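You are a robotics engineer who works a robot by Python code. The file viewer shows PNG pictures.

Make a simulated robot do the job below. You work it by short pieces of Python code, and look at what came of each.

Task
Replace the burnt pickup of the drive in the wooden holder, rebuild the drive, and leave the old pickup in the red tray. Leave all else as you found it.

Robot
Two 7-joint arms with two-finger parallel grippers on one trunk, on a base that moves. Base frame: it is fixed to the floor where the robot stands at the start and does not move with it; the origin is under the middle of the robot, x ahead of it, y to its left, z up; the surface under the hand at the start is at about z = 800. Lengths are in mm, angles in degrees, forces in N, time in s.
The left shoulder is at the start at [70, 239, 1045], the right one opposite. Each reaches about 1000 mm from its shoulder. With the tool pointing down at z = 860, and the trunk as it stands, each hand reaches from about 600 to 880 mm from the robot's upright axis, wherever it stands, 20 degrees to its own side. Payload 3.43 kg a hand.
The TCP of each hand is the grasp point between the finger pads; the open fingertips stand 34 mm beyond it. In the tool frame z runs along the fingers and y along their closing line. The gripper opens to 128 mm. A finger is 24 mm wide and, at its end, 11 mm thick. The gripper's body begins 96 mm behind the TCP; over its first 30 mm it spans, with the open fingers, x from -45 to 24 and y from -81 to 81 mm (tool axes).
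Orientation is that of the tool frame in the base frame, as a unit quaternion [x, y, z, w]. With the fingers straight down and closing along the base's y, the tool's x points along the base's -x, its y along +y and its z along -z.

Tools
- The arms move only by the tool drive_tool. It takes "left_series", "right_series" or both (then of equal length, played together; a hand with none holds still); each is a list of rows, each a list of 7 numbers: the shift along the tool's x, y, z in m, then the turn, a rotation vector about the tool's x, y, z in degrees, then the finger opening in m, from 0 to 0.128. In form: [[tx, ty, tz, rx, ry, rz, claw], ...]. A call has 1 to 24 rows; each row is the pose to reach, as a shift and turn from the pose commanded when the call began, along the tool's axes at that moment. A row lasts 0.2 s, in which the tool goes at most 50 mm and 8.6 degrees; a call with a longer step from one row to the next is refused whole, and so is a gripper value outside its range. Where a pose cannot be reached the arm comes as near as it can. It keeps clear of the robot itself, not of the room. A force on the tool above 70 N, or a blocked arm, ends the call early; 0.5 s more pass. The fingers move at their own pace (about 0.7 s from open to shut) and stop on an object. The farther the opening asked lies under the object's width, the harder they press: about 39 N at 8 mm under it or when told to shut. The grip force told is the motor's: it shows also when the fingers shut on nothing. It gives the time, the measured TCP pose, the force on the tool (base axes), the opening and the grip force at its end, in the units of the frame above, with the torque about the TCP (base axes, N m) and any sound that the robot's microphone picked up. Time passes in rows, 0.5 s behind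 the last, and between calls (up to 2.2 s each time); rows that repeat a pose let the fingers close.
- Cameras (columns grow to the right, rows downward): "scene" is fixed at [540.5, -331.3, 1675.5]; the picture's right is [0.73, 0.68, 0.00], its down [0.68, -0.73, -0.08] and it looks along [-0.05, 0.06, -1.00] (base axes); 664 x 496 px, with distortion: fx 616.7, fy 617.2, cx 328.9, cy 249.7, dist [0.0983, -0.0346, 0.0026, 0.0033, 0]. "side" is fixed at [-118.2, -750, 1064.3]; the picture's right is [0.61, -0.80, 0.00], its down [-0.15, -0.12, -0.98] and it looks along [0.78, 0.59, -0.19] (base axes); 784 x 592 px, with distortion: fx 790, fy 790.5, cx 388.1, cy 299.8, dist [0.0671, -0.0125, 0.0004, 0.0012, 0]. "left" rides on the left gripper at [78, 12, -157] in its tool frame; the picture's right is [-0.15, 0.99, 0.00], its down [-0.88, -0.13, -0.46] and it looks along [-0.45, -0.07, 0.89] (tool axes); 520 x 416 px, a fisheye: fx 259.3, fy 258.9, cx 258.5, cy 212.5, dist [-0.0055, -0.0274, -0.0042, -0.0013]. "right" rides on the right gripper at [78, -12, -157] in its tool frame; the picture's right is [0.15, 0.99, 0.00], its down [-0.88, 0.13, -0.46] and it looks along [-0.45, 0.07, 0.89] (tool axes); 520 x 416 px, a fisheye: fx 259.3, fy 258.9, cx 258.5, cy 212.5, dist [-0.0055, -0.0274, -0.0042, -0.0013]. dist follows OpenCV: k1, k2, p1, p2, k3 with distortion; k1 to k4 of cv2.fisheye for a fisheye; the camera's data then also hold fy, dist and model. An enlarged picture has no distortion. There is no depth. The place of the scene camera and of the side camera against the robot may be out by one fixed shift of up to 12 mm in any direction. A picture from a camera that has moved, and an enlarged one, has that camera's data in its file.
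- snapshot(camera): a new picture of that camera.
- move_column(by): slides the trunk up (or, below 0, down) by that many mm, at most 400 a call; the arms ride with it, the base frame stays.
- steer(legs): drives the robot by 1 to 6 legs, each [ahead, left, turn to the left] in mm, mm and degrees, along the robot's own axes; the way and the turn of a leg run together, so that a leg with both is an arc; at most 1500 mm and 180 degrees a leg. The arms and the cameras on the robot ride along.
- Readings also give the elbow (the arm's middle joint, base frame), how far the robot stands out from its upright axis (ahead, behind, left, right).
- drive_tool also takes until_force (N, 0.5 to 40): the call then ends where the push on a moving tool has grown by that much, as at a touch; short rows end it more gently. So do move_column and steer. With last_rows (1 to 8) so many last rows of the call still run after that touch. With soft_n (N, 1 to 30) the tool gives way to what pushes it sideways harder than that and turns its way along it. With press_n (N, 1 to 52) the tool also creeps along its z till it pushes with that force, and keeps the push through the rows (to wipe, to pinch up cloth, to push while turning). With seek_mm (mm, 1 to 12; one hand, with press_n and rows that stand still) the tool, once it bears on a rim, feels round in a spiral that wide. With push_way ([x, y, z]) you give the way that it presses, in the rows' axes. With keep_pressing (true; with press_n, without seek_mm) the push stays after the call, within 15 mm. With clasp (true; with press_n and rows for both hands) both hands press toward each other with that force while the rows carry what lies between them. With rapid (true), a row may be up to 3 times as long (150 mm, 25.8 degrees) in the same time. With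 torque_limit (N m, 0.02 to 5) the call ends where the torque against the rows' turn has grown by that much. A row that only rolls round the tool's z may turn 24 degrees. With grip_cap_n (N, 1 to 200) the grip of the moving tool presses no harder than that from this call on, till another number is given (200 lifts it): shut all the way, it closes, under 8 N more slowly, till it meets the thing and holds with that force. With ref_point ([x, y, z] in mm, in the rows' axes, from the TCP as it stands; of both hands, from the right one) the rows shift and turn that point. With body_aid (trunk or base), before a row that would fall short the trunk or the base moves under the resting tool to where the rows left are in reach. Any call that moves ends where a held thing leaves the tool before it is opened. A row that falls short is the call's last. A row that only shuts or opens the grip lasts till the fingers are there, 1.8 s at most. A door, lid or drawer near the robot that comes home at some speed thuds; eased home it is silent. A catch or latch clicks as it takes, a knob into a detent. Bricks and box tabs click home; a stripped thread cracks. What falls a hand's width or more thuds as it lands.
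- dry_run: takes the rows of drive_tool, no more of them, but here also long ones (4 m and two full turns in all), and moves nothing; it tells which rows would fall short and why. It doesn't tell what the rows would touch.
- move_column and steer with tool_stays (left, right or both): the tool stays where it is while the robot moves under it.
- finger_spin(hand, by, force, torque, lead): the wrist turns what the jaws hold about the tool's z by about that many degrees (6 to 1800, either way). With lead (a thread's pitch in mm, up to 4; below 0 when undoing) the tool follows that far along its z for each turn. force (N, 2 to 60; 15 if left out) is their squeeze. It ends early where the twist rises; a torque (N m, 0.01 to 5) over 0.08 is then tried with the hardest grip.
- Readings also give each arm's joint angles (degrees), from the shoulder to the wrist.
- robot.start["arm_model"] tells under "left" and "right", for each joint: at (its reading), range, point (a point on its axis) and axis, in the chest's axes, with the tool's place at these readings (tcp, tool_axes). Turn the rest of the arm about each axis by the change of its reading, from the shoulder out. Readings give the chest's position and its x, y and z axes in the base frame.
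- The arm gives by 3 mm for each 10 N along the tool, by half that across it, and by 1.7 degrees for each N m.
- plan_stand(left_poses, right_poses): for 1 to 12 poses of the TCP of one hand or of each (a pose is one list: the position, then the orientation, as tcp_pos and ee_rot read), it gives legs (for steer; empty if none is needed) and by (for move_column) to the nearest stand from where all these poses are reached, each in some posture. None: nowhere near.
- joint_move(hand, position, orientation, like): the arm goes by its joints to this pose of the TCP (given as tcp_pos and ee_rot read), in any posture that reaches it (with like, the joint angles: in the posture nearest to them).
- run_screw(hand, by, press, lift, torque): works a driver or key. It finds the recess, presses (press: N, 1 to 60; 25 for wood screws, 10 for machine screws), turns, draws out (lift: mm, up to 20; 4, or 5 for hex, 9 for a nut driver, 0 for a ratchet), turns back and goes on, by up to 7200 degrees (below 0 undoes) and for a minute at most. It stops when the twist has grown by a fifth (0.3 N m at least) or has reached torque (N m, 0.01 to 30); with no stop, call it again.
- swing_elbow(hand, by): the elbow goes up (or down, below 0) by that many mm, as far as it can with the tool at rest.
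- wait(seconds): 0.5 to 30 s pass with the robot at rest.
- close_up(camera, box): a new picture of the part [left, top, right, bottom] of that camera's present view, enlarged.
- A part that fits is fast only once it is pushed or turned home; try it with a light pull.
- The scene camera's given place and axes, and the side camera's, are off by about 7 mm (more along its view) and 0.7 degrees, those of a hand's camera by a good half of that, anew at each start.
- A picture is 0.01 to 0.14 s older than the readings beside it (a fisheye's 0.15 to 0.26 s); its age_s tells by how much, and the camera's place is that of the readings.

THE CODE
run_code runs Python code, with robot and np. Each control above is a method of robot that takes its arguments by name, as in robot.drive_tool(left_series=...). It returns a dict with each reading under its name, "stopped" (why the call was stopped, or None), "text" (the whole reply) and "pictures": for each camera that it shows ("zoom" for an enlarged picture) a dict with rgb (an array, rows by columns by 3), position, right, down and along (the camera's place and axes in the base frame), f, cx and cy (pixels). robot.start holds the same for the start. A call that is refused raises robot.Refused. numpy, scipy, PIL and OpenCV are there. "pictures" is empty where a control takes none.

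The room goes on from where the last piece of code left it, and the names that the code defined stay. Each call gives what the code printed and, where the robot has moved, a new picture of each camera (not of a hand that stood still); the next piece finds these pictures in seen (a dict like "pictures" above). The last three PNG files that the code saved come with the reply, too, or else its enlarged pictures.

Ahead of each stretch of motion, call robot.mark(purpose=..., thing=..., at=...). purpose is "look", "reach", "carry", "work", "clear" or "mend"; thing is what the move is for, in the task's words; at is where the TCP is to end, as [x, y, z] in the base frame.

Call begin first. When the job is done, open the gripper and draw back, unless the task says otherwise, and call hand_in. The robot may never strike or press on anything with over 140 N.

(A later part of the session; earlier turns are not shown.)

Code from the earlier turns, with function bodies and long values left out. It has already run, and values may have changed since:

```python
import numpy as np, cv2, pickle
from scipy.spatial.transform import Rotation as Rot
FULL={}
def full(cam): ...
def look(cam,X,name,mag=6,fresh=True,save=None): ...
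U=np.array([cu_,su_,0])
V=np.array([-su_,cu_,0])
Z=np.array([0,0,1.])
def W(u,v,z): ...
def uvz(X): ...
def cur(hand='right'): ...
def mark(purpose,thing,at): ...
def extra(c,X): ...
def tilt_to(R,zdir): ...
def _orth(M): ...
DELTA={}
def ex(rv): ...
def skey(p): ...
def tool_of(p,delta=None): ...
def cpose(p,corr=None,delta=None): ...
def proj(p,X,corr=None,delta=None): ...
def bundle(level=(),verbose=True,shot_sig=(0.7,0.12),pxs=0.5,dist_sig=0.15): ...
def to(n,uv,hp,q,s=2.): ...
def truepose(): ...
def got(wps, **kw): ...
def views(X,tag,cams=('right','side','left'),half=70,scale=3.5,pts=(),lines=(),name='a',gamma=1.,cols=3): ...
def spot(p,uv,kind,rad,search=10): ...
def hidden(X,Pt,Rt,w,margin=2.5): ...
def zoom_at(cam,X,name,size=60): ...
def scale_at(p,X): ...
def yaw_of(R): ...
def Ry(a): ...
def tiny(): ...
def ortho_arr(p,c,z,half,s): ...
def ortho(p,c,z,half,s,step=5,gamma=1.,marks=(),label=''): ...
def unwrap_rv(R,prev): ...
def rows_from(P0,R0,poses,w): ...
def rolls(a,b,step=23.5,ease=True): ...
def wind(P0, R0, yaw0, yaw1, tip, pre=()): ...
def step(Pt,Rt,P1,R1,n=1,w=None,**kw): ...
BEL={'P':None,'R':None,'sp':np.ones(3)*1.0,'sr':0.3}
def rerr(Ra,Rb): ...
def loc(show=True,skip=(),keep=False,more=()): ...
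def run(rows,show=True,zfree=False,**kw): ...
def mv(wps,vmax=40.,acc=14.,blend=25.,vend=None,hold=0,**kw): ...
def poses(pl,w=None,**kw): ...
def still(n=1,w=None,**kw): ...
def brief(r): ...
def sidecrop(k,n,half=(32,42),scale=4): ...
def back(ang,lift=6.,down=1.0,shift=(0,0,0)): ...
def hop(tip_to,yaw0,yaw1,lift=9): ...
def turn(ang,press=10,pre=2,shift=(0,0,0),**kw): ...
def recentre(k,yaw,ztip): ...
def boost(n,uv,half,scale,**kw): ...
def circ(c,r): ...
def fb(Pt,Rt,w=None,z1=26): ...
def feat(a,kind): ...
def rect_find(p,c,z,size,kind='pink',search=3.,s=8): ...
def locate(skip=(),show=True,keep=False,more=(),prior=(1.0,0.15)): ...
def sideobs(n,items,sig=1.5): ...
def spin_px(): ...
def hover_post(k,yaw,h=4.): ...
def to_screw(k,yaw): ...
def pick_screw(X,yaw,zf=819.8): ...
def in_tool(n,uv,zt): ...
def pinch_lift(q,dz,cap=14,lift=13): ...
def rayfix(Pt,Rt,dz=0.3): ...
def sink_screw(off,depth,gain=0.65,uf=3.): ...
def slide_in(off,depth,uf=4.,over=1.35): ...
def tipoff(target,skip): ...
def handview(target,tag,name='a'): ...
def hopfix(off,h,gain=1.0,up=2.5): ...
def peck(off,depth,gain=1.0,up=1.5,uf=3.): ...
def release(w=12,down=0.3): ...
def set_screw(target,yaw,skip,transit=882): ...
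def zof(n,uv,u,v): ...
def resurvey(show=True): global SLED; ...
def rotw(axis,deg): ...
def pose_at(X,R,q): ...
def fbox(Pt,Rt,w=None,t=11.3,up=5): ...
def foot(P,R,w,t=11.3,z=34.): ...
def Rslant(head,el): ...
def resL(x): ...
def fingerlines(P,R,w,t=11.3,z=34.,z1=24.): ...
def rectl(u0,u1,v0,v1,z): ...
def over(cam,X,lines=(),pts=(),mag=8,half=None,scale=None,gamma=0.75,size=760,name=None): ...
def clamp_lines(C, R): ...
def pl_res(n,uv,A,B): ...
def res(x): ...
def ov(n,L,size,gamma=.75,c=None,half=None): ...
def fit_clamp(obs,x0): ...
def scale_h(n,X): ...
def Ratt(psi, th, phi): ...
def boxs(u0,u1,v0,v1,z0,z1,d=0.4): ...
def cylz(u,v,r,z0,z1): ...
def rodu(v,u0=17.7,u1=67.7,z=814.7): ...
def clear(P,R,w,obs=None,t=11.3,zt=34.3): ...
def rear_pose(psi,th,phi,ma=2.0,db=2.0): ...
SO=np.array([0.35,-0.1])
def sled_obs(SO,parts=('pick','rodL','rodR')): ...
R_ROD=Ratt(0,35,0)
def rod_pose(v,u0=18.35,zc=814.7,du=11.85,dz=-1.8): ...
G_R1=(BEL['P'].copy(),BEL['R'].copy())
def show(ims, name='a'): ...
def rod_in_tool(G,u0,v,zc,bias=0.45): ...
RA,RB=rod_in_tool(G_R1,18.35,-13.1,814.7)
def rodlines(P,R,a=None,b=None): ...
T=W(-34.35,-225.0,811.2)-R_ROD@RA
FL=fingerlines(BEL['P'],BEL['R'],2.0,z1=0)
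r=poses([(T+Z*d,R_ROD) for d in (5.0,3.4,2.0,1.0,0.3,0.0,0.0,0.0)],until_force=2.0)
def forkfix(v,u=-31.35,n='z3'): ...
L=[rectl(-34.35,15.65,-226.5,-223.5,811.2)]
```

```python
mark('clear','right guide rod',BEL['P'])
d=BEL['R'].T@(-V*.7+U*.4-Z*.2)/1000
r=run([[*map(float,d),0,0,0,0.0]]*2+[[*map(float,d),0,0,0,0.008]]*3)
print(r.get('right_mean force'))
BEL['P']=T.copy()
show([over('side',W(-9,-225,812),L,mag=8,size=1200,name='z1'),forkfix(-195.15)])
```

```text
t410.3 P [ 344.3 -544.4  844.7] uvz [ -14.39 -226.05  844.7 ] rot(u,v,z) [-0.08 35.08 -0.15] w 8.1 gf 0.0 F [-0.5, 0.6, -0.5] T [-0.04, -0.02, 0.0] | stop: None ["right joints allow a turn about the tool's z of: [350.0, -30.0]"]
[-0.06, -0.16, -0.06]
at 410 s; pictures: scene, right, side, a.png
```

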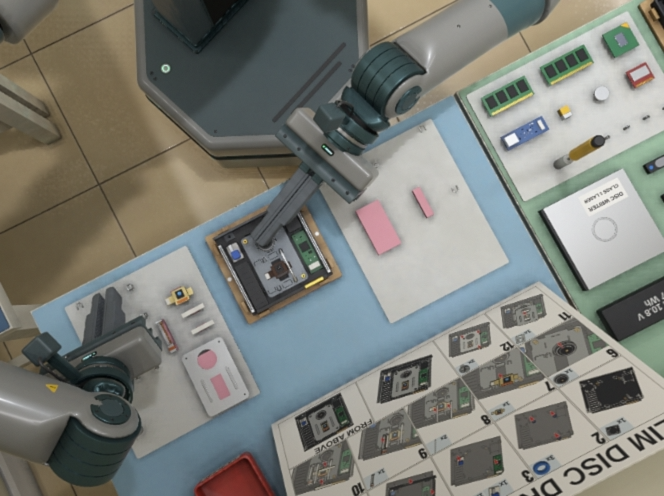

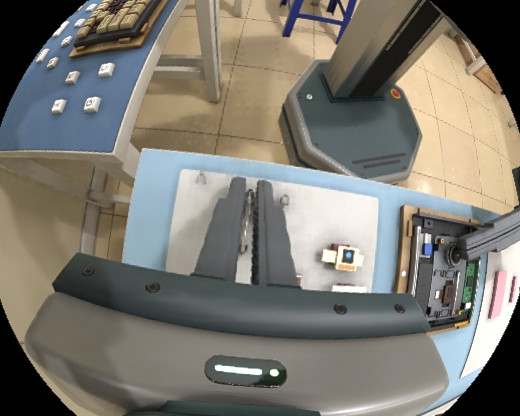

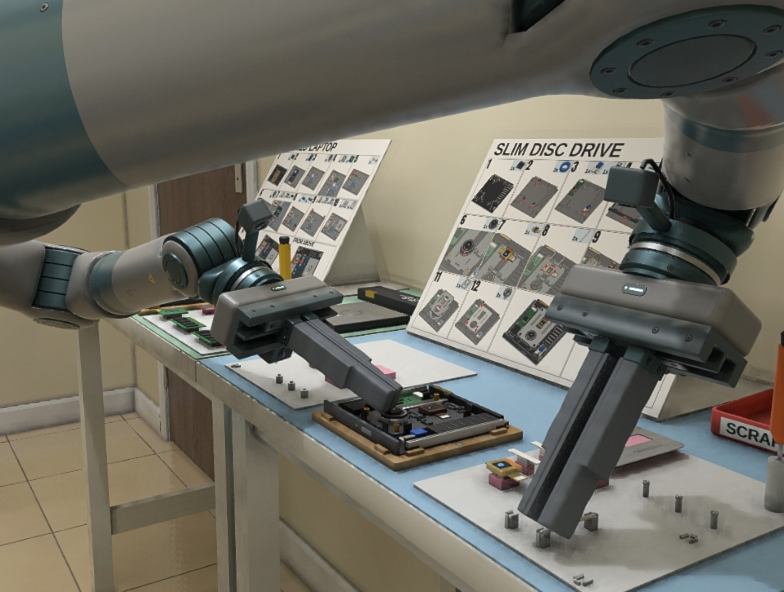

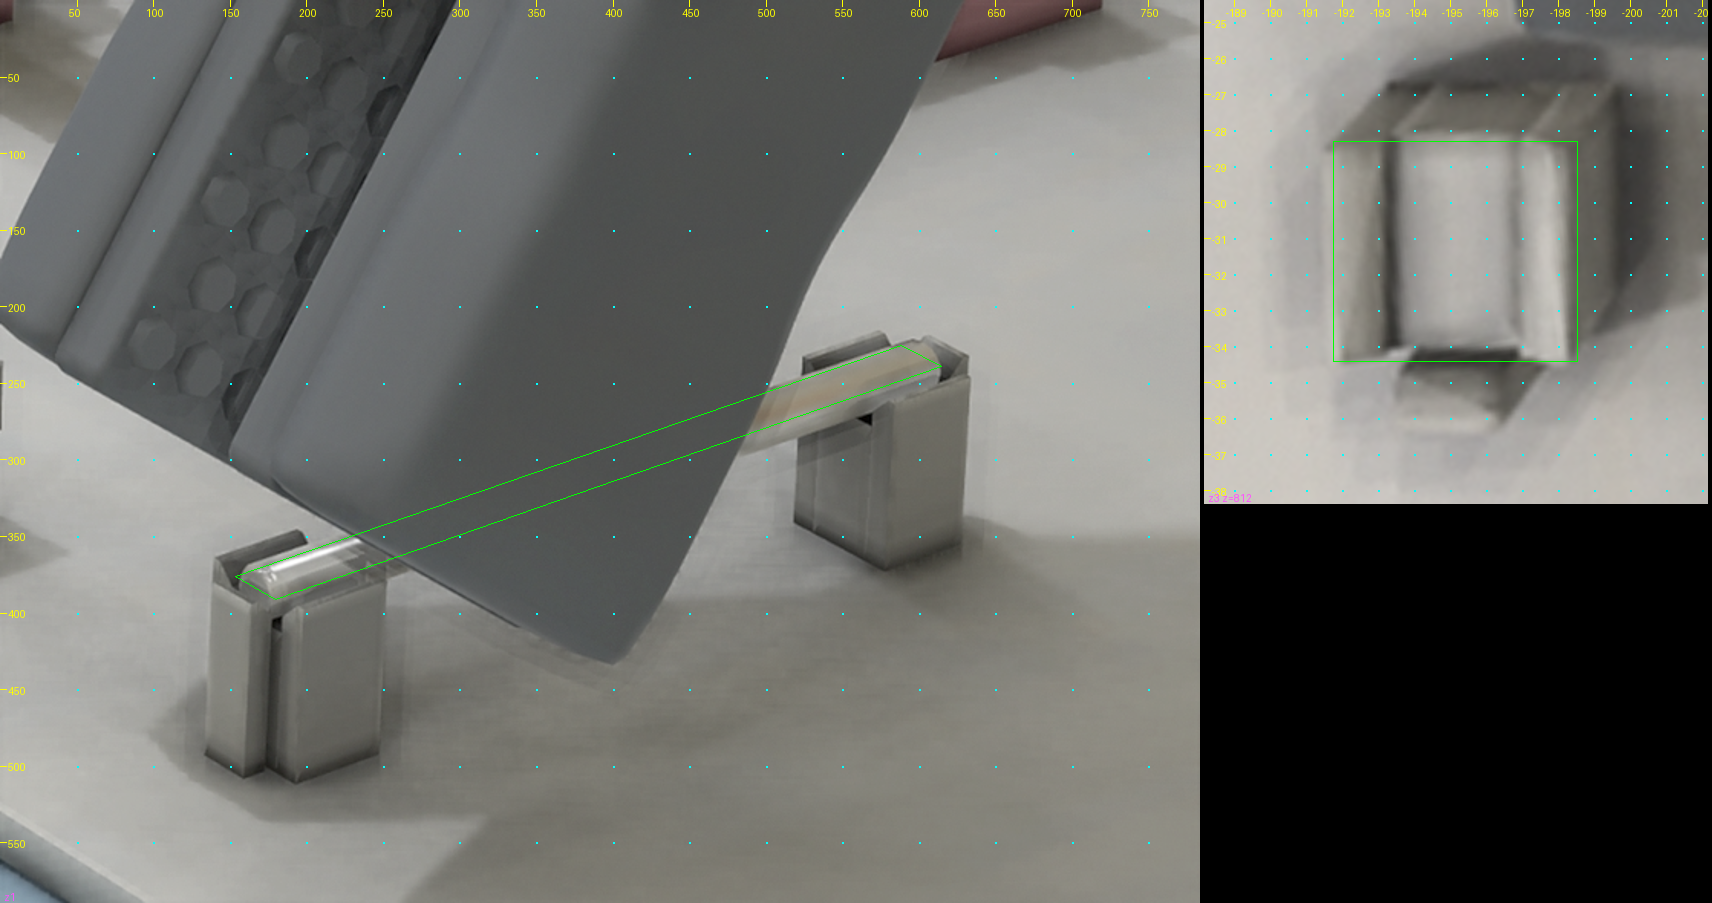

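```python
resurvey()
look('scene',W(40,0,815),'s1',9)
ortho('s1',(42,0),815.5,(30,30),12,step=2,gamma=.8,marks=[[(18.35,11.4),(68.35,11.4),(68.35,14.4),(18.35,14.4),(18.35,11.4)]]).save('b.png')
T=rod_pose(12.9)
mark('reach','left guide rod',T)
r=mv([(BEL['P']+Z*24,R_ROD,8),(T+Z*24-V*22+U*5,R_ROD,7),(T+Z*6.5,R_ROD,7)],blend=[14,14],hold=3)
loc(show=2); print(r['left_ft_force'],r['left_elbow'])
L=fingerlines(BEL['P'],BEL['R'],r['right_grip_width'])+[rectl(18.35,68.35,v-1.5,v+1.5,814.7) for v in(12.9,)]
show([over('side',W(26,10,822),L,mag=10,size=900),over('right',W(30,10,817),L,mag=6,size=700)])
```

```text
survey bC +0.02 +0.14 | w1 +0.01 +0.10 | w2 +0.04 +0.13 | w3 -0.01 +0.09 SLED [-0.29  0.29]
t413.0 P [ 475.2 -339.9  855.9] uvz [ 38.13  11.01 855.9 ] rot(u,v,z) [-0.08 35.08 -0.15] w 8.1 gf 0.0 F [0.4, 0.0, 0.4] T [-0.02, 0.03, 0.01] | stop: None ["right joints allow a turn about the tool's z of: [320.0, -40.0]"]
  located [ 38.59  11.12 855.41] lean(u,v) [-32.92  -0.04] yaw -0.07 delta [-0.4   0.03 -0.09 -0.03 -0.1  -0.07] pinR:0.01
  vs belief [-1.28 -1.78  1.28] [-0.1   0.07 -0.07]
[-1.4, 0.9, 18.7] [464.0, 236.5, 866.0]
at 413 s; pictures: scene, right, side, b.png, a.png
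```

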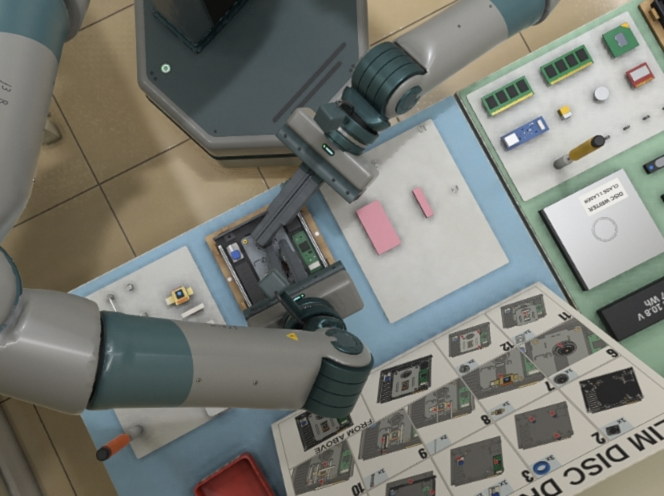

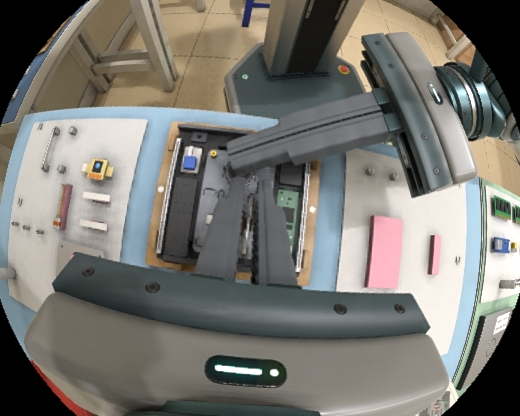

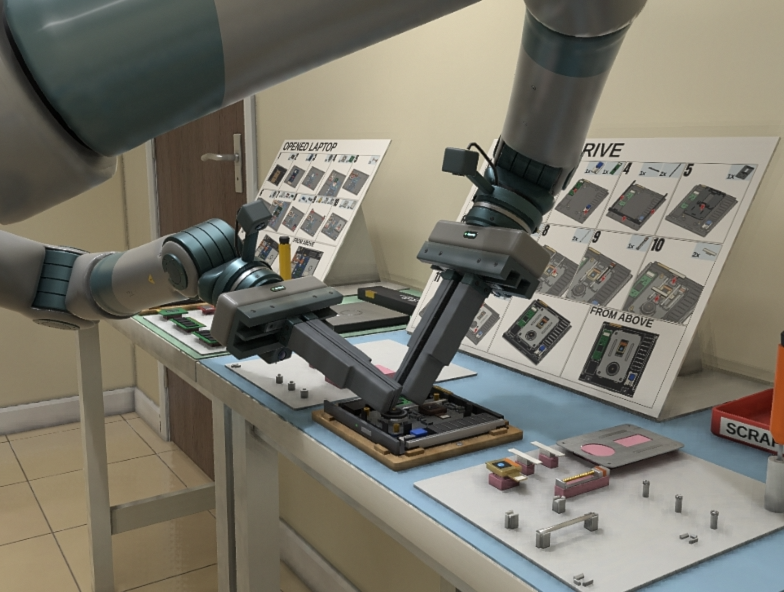

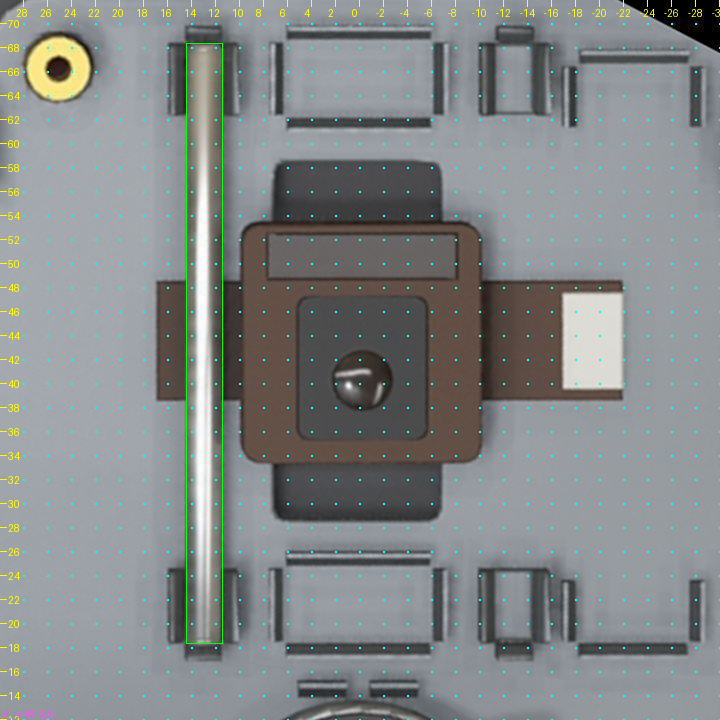

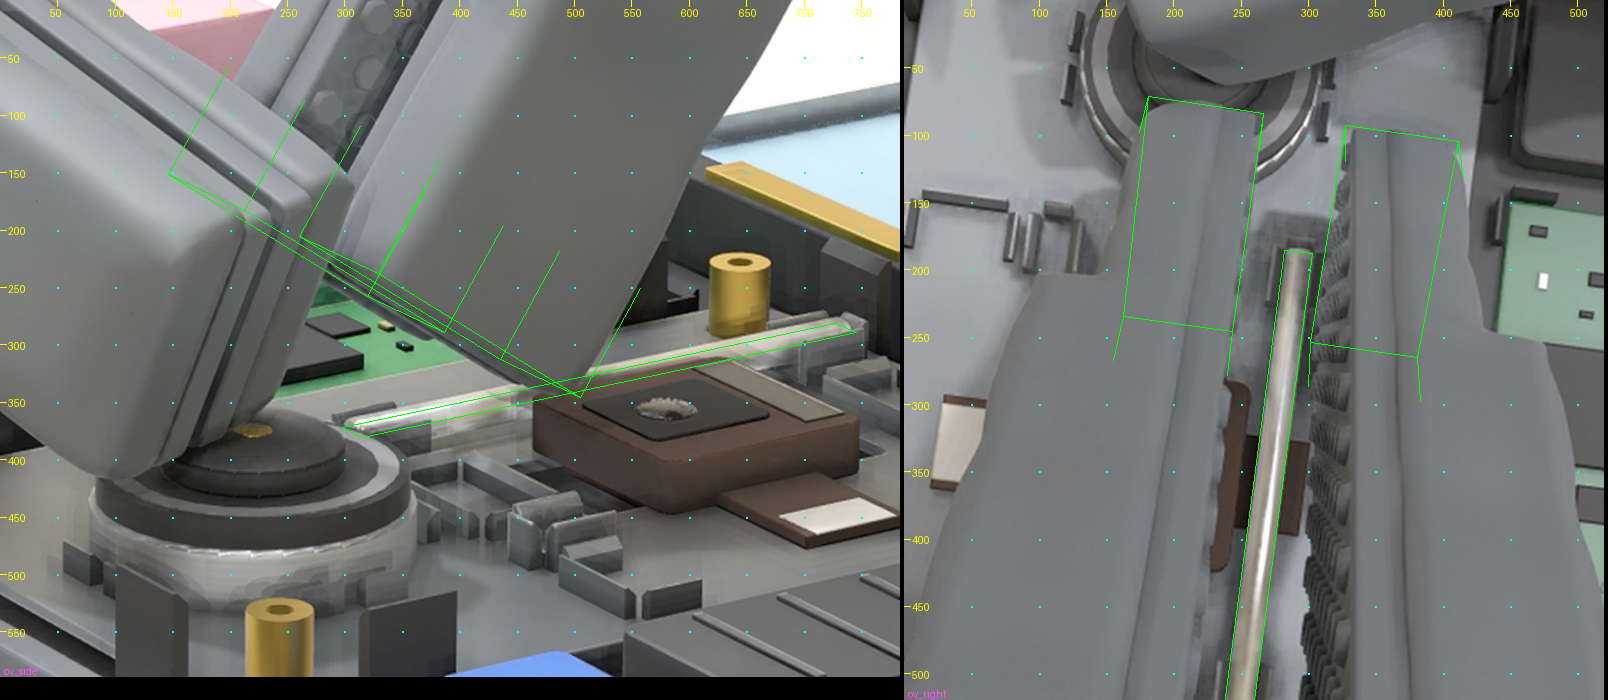

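```python
BEL['P']=BEL['P']-Z*.7+U*.3+V*.45
r=poses([(T+Z*d,R_ROD) for d in (6.0,4.4,2.6,1.2,0.3,0,0,0)],until_force=2.5)
loc(show=2)
print({k:x for k,x in clear(BEL['P']-Z*.5,BEL['R'],8,sled_obs(SO,('pick',))).items() if x<3},r.get('right_mean force'),r['left_ft_force'])
L=fingerlines(BEL['P'],BEL['R'],r['right_grip_width'])+[rectl(18.35,68.35,v-1.5,v+1.5,814.7) for v in(12.9,)]
show([over('side',W(26,10,818),L,mag=12,size=900),over('right',W(30,13,815),L,mag=8,size=700)])
```

```text
t414.8 P [ 477.7 -339.   849.7] uvz [ 40.17  12.71 849.7 ] rot(u,v,z) [-0.08 35.08 -0.15] w 8.1 gf 0.2 F [-0.2, 0.6, 0.0] T [0.01, 0.02, 0.05] | stop: None ["right joints allow a turn about the tool's z of: [320.0, -40.0]"]
  located [ 39.93  12.93 847.73] lean(u,v) [-32.9   -0.01] yaw -0.06 delta [ 0.32  0.55  0.87 -0.04 -0.13 -0.25] pinR:0.01
  vs belief [0.06 0.03 0.1 ] [-0.05  0.04 -0.06]
{'forks': 1.14, 'sock': 0.38, 'sled': 0.65, 'pick': 0.38} [-0.16, -0.06, 0.64] [-0.2, 0.3, 19.9]
at 415 s; pictures: scene, right, side, a.png
```

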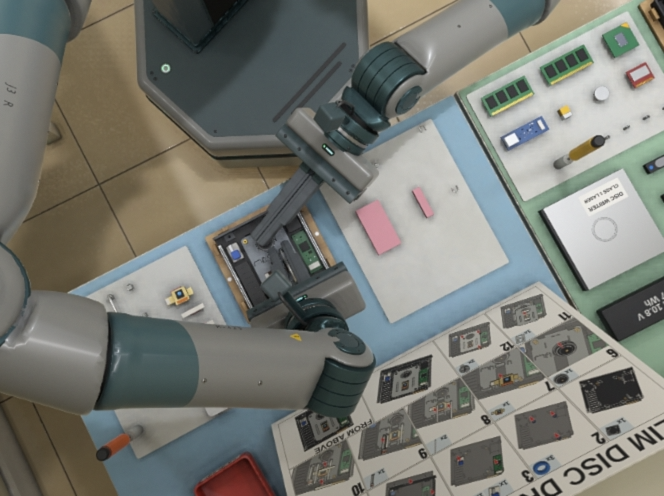

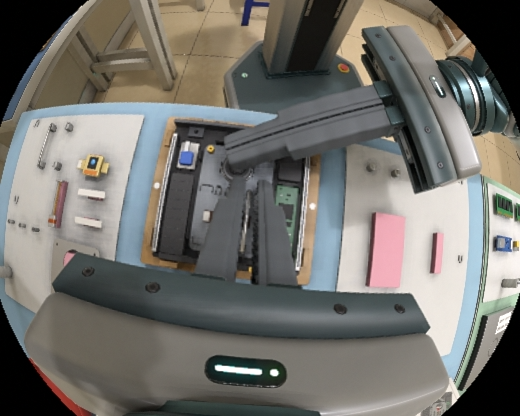

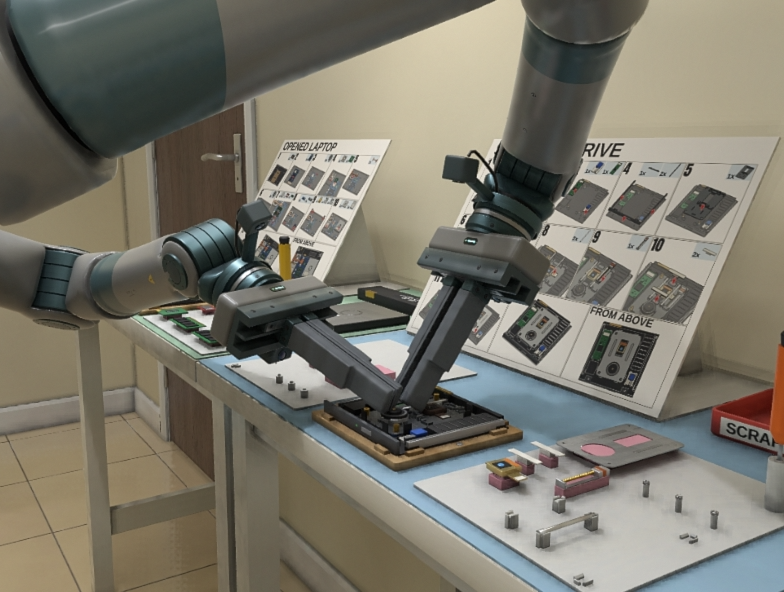

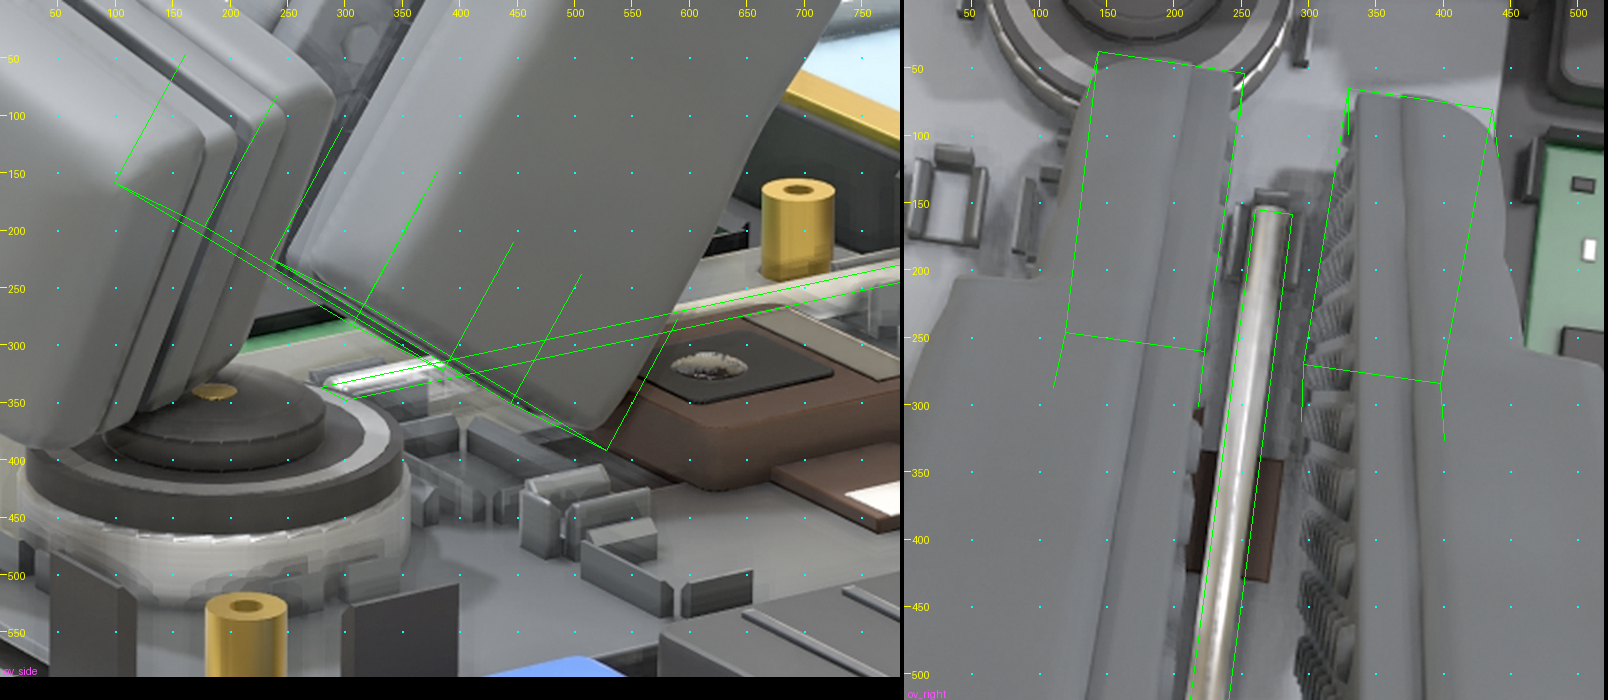

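```python
P0=BEL['P'].copy(); R0=BEL['R'].copy()
mark('work','left guide rod',P0+Z*10)
r=still(2,w=0,grip_cap_n=20)
loc(); print(r.get('right_mean force'))
G_R2=(BEL['P'].copy(),BEL['R'].copy())
P0=BEL['P'].copy(); R0=BEL['R'].copy()
RA,RB=rod_in_tool(G_R2,18.35,12.9,814.7,bias=-0.05); print(RA,RB)
if 1.2<r['right_grip_width']<3.5:
    r=poses([(P0+Z*d+U*e,R0) for d,e in ((3,0),(7,0),(10,0.5),(10,0.5),(10,0.5))],until_force=10)
    loc(); print(r.get('right_mean force'),r['left_ft_force'])
L=rodlines(BEL['P'],BEL['R'])
show([over('side',W(42,13,822),L,mag=8,size=1100,name='z1')])
```

```text
t415.8 P [ 477.6 -338.8  849.3] uvz [ 40.    12.87 849.3 ] rot(u,v,z) [ 0.05 34.99 -0.27] w 2.0 gf 19.7 F [0.6, -0.5, 1.1] T [-0.03, -0.02, 0.02] | stop: None ["right joints allow a turn about the tool's z of: [320.0, -40.0]"]
  located [ 40.25  12.93 847.71] lean(u,v) [-32.88  -0.  ] yaw -0.05 delta [-0.24 -0.87 -0.53  0.07 -0.15  0.01] pinR:0.07
  vs belief [ 0.32 -0.   -0.02] [ 0.02 -0.02  0.01]
[-0.04, -0.2, 0.0]
[-1.04 -0.03 39.64] [-41.98   0.02  10.94]
t417.0 P [ 476.4 -339.2  858.1] uvz [ 39.02  12.08 858.1 ] rot(u,v,z) [ 0.17 35.01 -0.27] w 2.0 gf 20.0 F [0.0, 0.3, -0.6] T [-0.02, -0.03, 0.04] | stop: None ["right joints allow a turn about the tool's z of: [320.0, -40.0]"]
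  located [ 40.62  12.61 857.79] lean(u,v) [-32.9    0.02] yaw -0.10 delta [ 0.63 -0.18 -2.12  0.12 -0.12 -0.08] pinR:0.05
  vs belief [-0.14 -0.32  0.09] [-0.01  0.02 -0.05]
[0.04, -0.41, -0.22] [0.2, -0.8, 18.9]
at 417 s; pictures: scene, right, side, a.png
```

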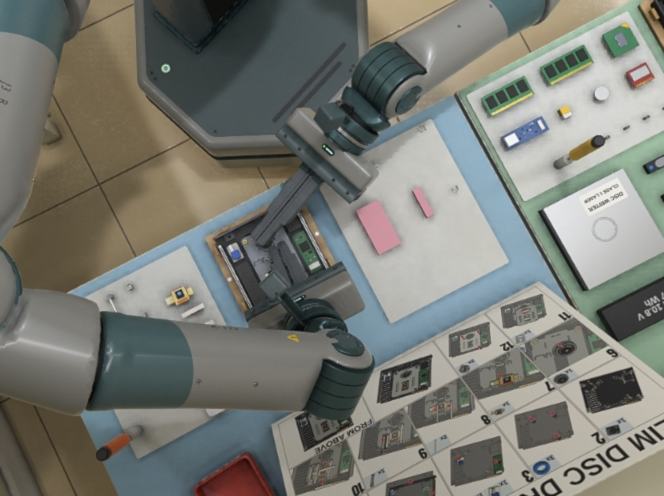

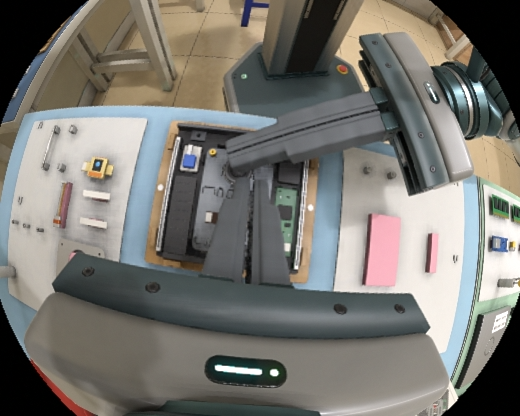

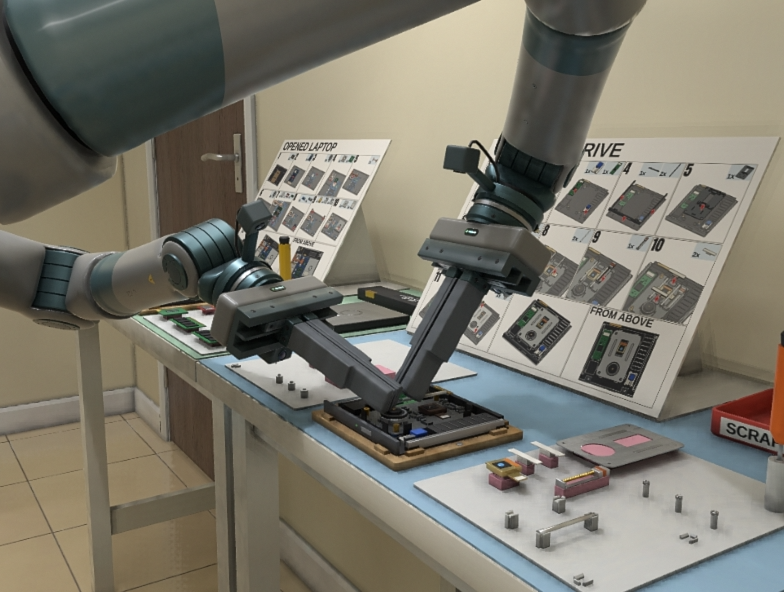

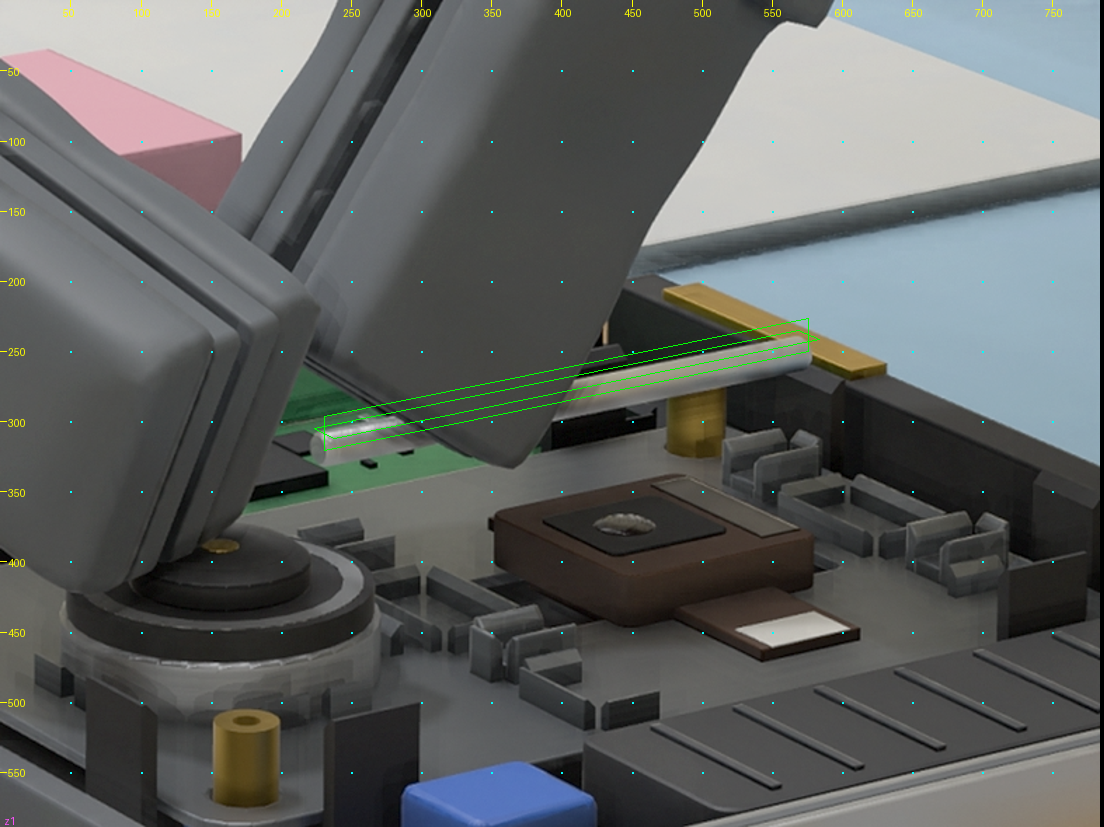

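```python
BEL['P']=BEL['P']-Z*1.1-U*.3
T=W(-34.35,-195.15,811.2)-R_ROD@RA; print(uvz(T))
mark('carry','left guide rod',T)
r=mv([(W(50,-5,872),R_ROD,None),(T+Z*22+V*14+U*3,R_ROD,None),(T+Z*6.0,R_ROD,None)],blend=[12,14],hold=3)
loc(show=2)
print(uvz(BEL['P']+BEL['R']@RA),uvz(BEL['P']+BEL['R']@RB),r['right_elbow'],r['right_joint angles'])
L=rodlines(BEL['P'],BEL['R'])
show([over('side',W(-9,-195,816),L,mag=8,size=1100,name='z1'),forkfix(-225.0)])
```

```text
[ -12.46 -195.12  844.27]
t419.5 P [ 357.1 -516.8  851.3] uvz [ -11.88 -195.73  851.3 ] rot(u,v,z) [ 0.17 35.    0.33] w 2.0 gf 20.0 F [0.6, -0.3, 0.0] T [-0.02, 0.01, -0.01] | stop: None ["right joints allow a turn about the tool's z of: [350.0, -30.0]"]
  located [ -12.32 -195.39  851.  ] lean(u,v) [-32.88   0.02] yaw 0.15 delta [ 0.66  0.94  0.09 -0.05 -0.07  0.08] w1:0.02
  vs belief [ 0.14 -0.26  0.73] [0.13 0.02 0.15]
[ -34.22 -195.4   817.94] [  15.78 -195.22  817.95] [170.6, -640.0, 1152.5] [-30.0, 109.0, 14.8, 105.0, -55.8, 97.7, -142.4]
at 420 s; pictures: scene, right, side, a.png
```

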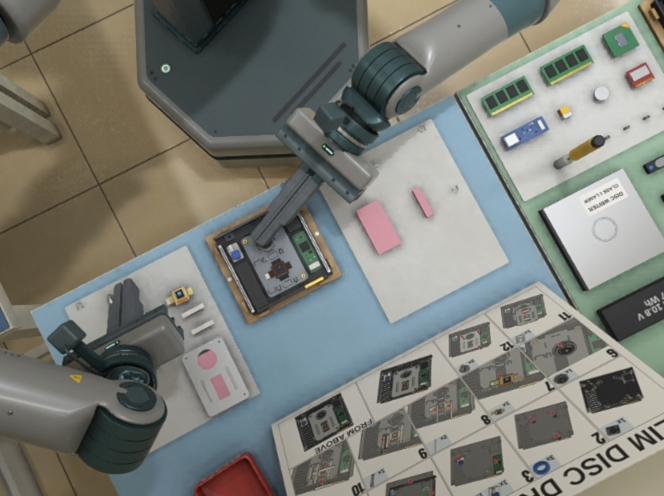

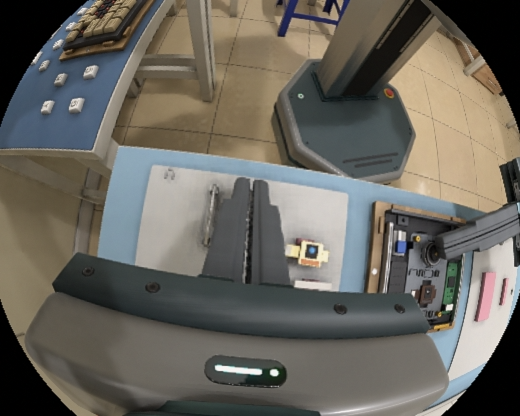

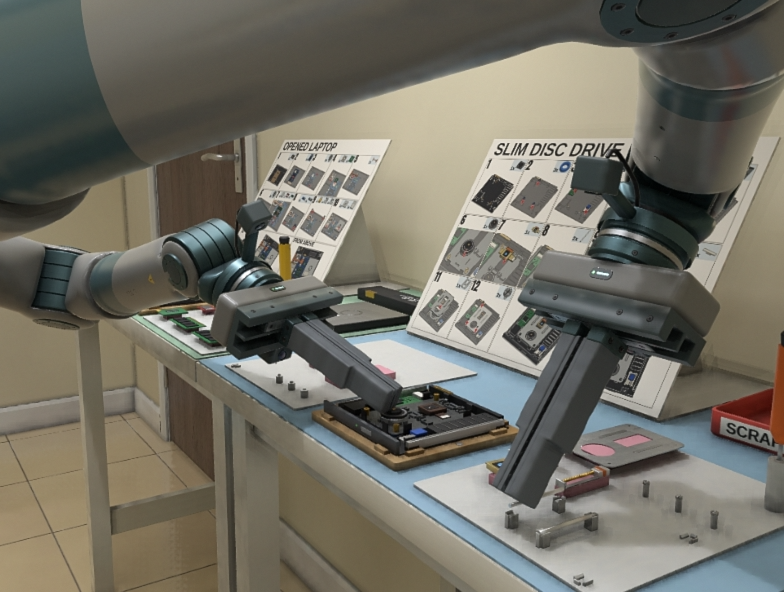

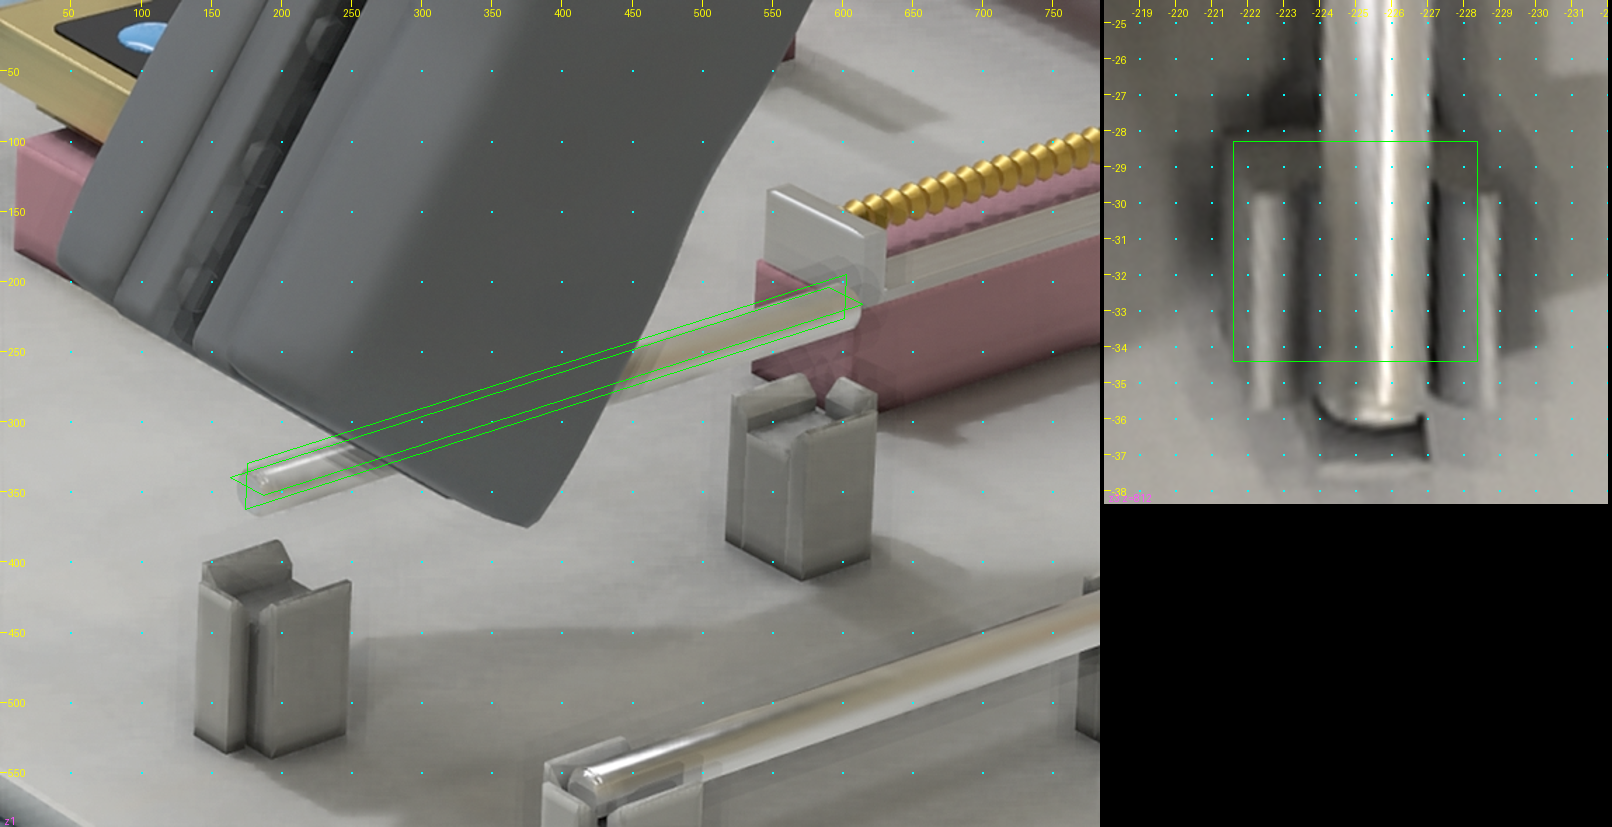

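```python
BEL['P']=BEL['P']+V*.5+U*.75-Z*.9
r=poses([(T+Z*d,R_ROD) for d in (4.8,3.2,1.9,1.0,0.3,0.1,0.1,0.1)],until_force=2.0)
print(r.get('right_mean force'))
L=[rectl(-34.35,15.65,-196.65,-193.65,811.2)]
show([over('side',W(-9,-195,812),L,mag=8,size=1100,name='z1'),forkfix(-225.0)])
```

```text
t421.3 P [ 356.5 -516.8  845. ] uvz [ -12.44 -195.94  845.  ] rot(u,v,z) [ 0.17 35.    0.33] w 2.0 gf 20.5 F [0.1, -0.2, 0.1] T [-0.01, -0.01, 0.03] | stop: stopped in row 6 (right hand): the force on the tool changed by as much as was asked; the commanded pose now lies on the row's line, as far along as the tool got ["right joints allow a turn about the tool's z of: [350.0, -30.0]", "stopped in row 6 (right hand): the force on the tool changed by as much as was asked; the commanded pose now lies on the row's line, as far along as the tool got"]
None
at 421 s; pictures: scene, right, side, a.png
```

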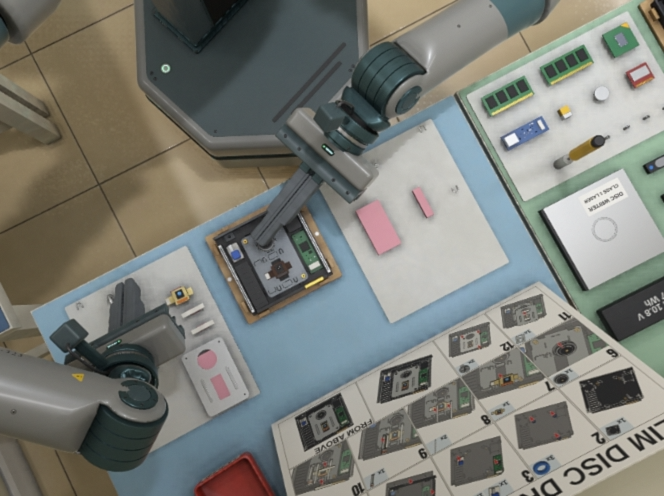

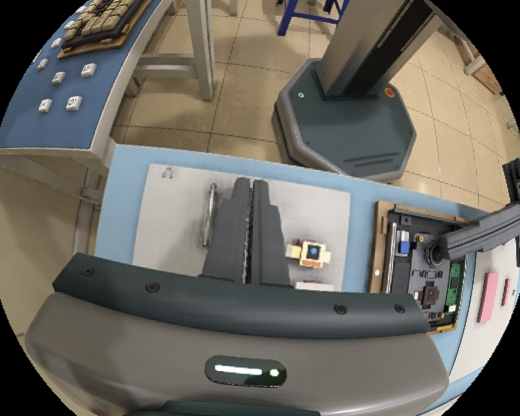

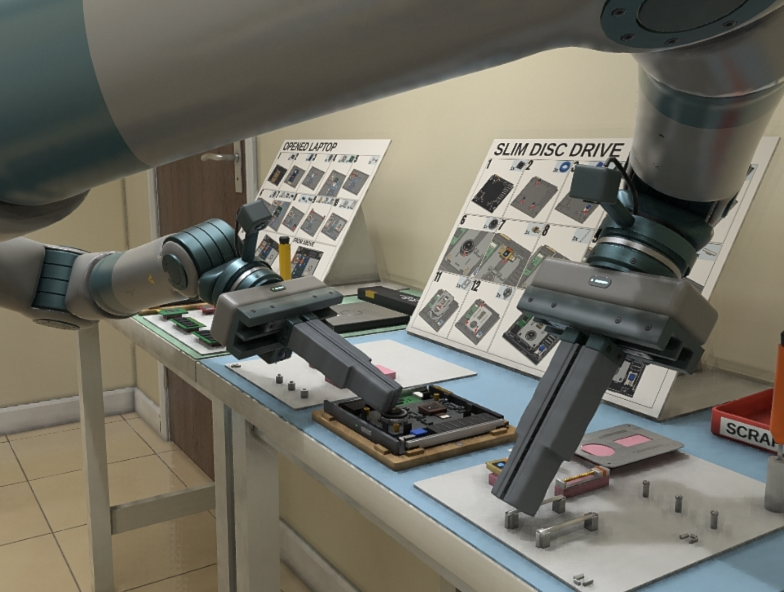

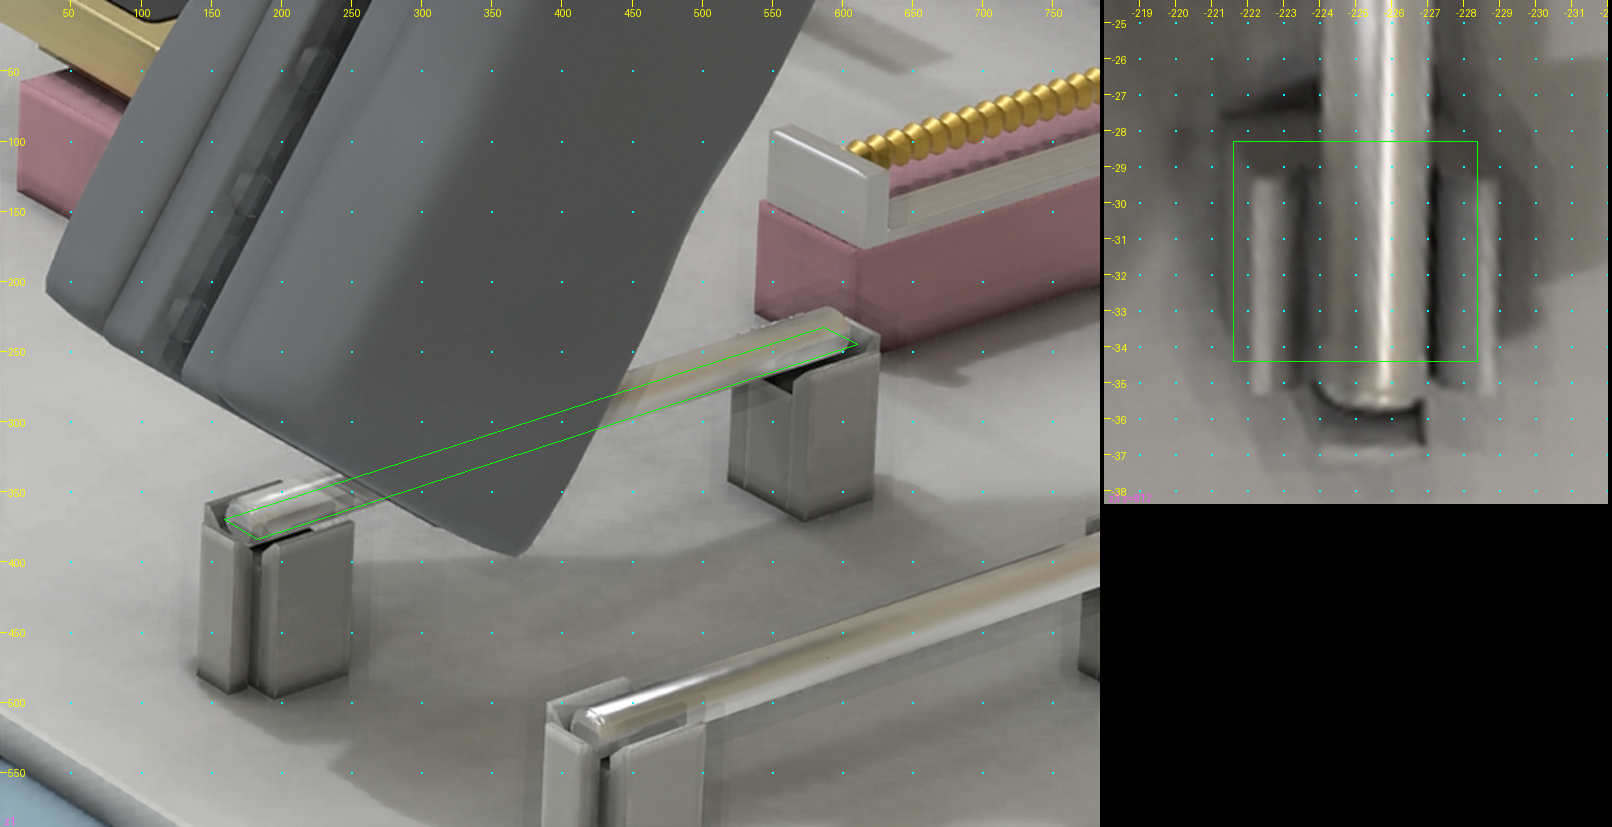

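```python
mark('clear','left guide rod',BEL['P'])
d=BEL['R'].T@(-V*.6-U*.45-Z*.2)/1000
r=run([[*map(float,d),0,0,0,0.0]]*2+[[*map(float,d),0,0,0,0.008]]*3)
print(r.get('right_mean force'),r['left_ft_force'])
BEL['P']=T+Z*.3
show([over('side',W(-9,-195,812),L,mag=8,size=1100,name='z1'),forkfix(-225.0)])
resurvey()
look('scene',W(40,0,815),'s1',9); look('scene',W(11,-139,815),'s2',12)
show([ortho('s1',(42,0),816.2,(30,30),13,step=2,gamma=.8),ortho('s2',(11,-139),816.2,(20,26),16,step=2,gamma=1)],'b')
```

```text
t422.9 P [ 356.1 -516.3  844.7] uvz [ -12.99 -195.61  844.7 ] rot(u,v,z) [ 0.15 35.14  0.31] w 10.4 gf 0.0 F [-0.8, -0.2, 0.4] T [0.0, -0.02, 0.0] | stop: None ["right joints allow a turn about the tool's z of: [350.0, -30.0]"]
[-0.19, -0.01, 0.23] [-0.1, 0.7, 18.5]
survey bC +0.04 +0.08 | w1 +0.07 +0.11 | w2 +0.07 +0.10 | w3 +0.07 +0.11 SLED [-0.29  0.29]
at 423 s; pictures: scene, right, side, a.png, b.png
```

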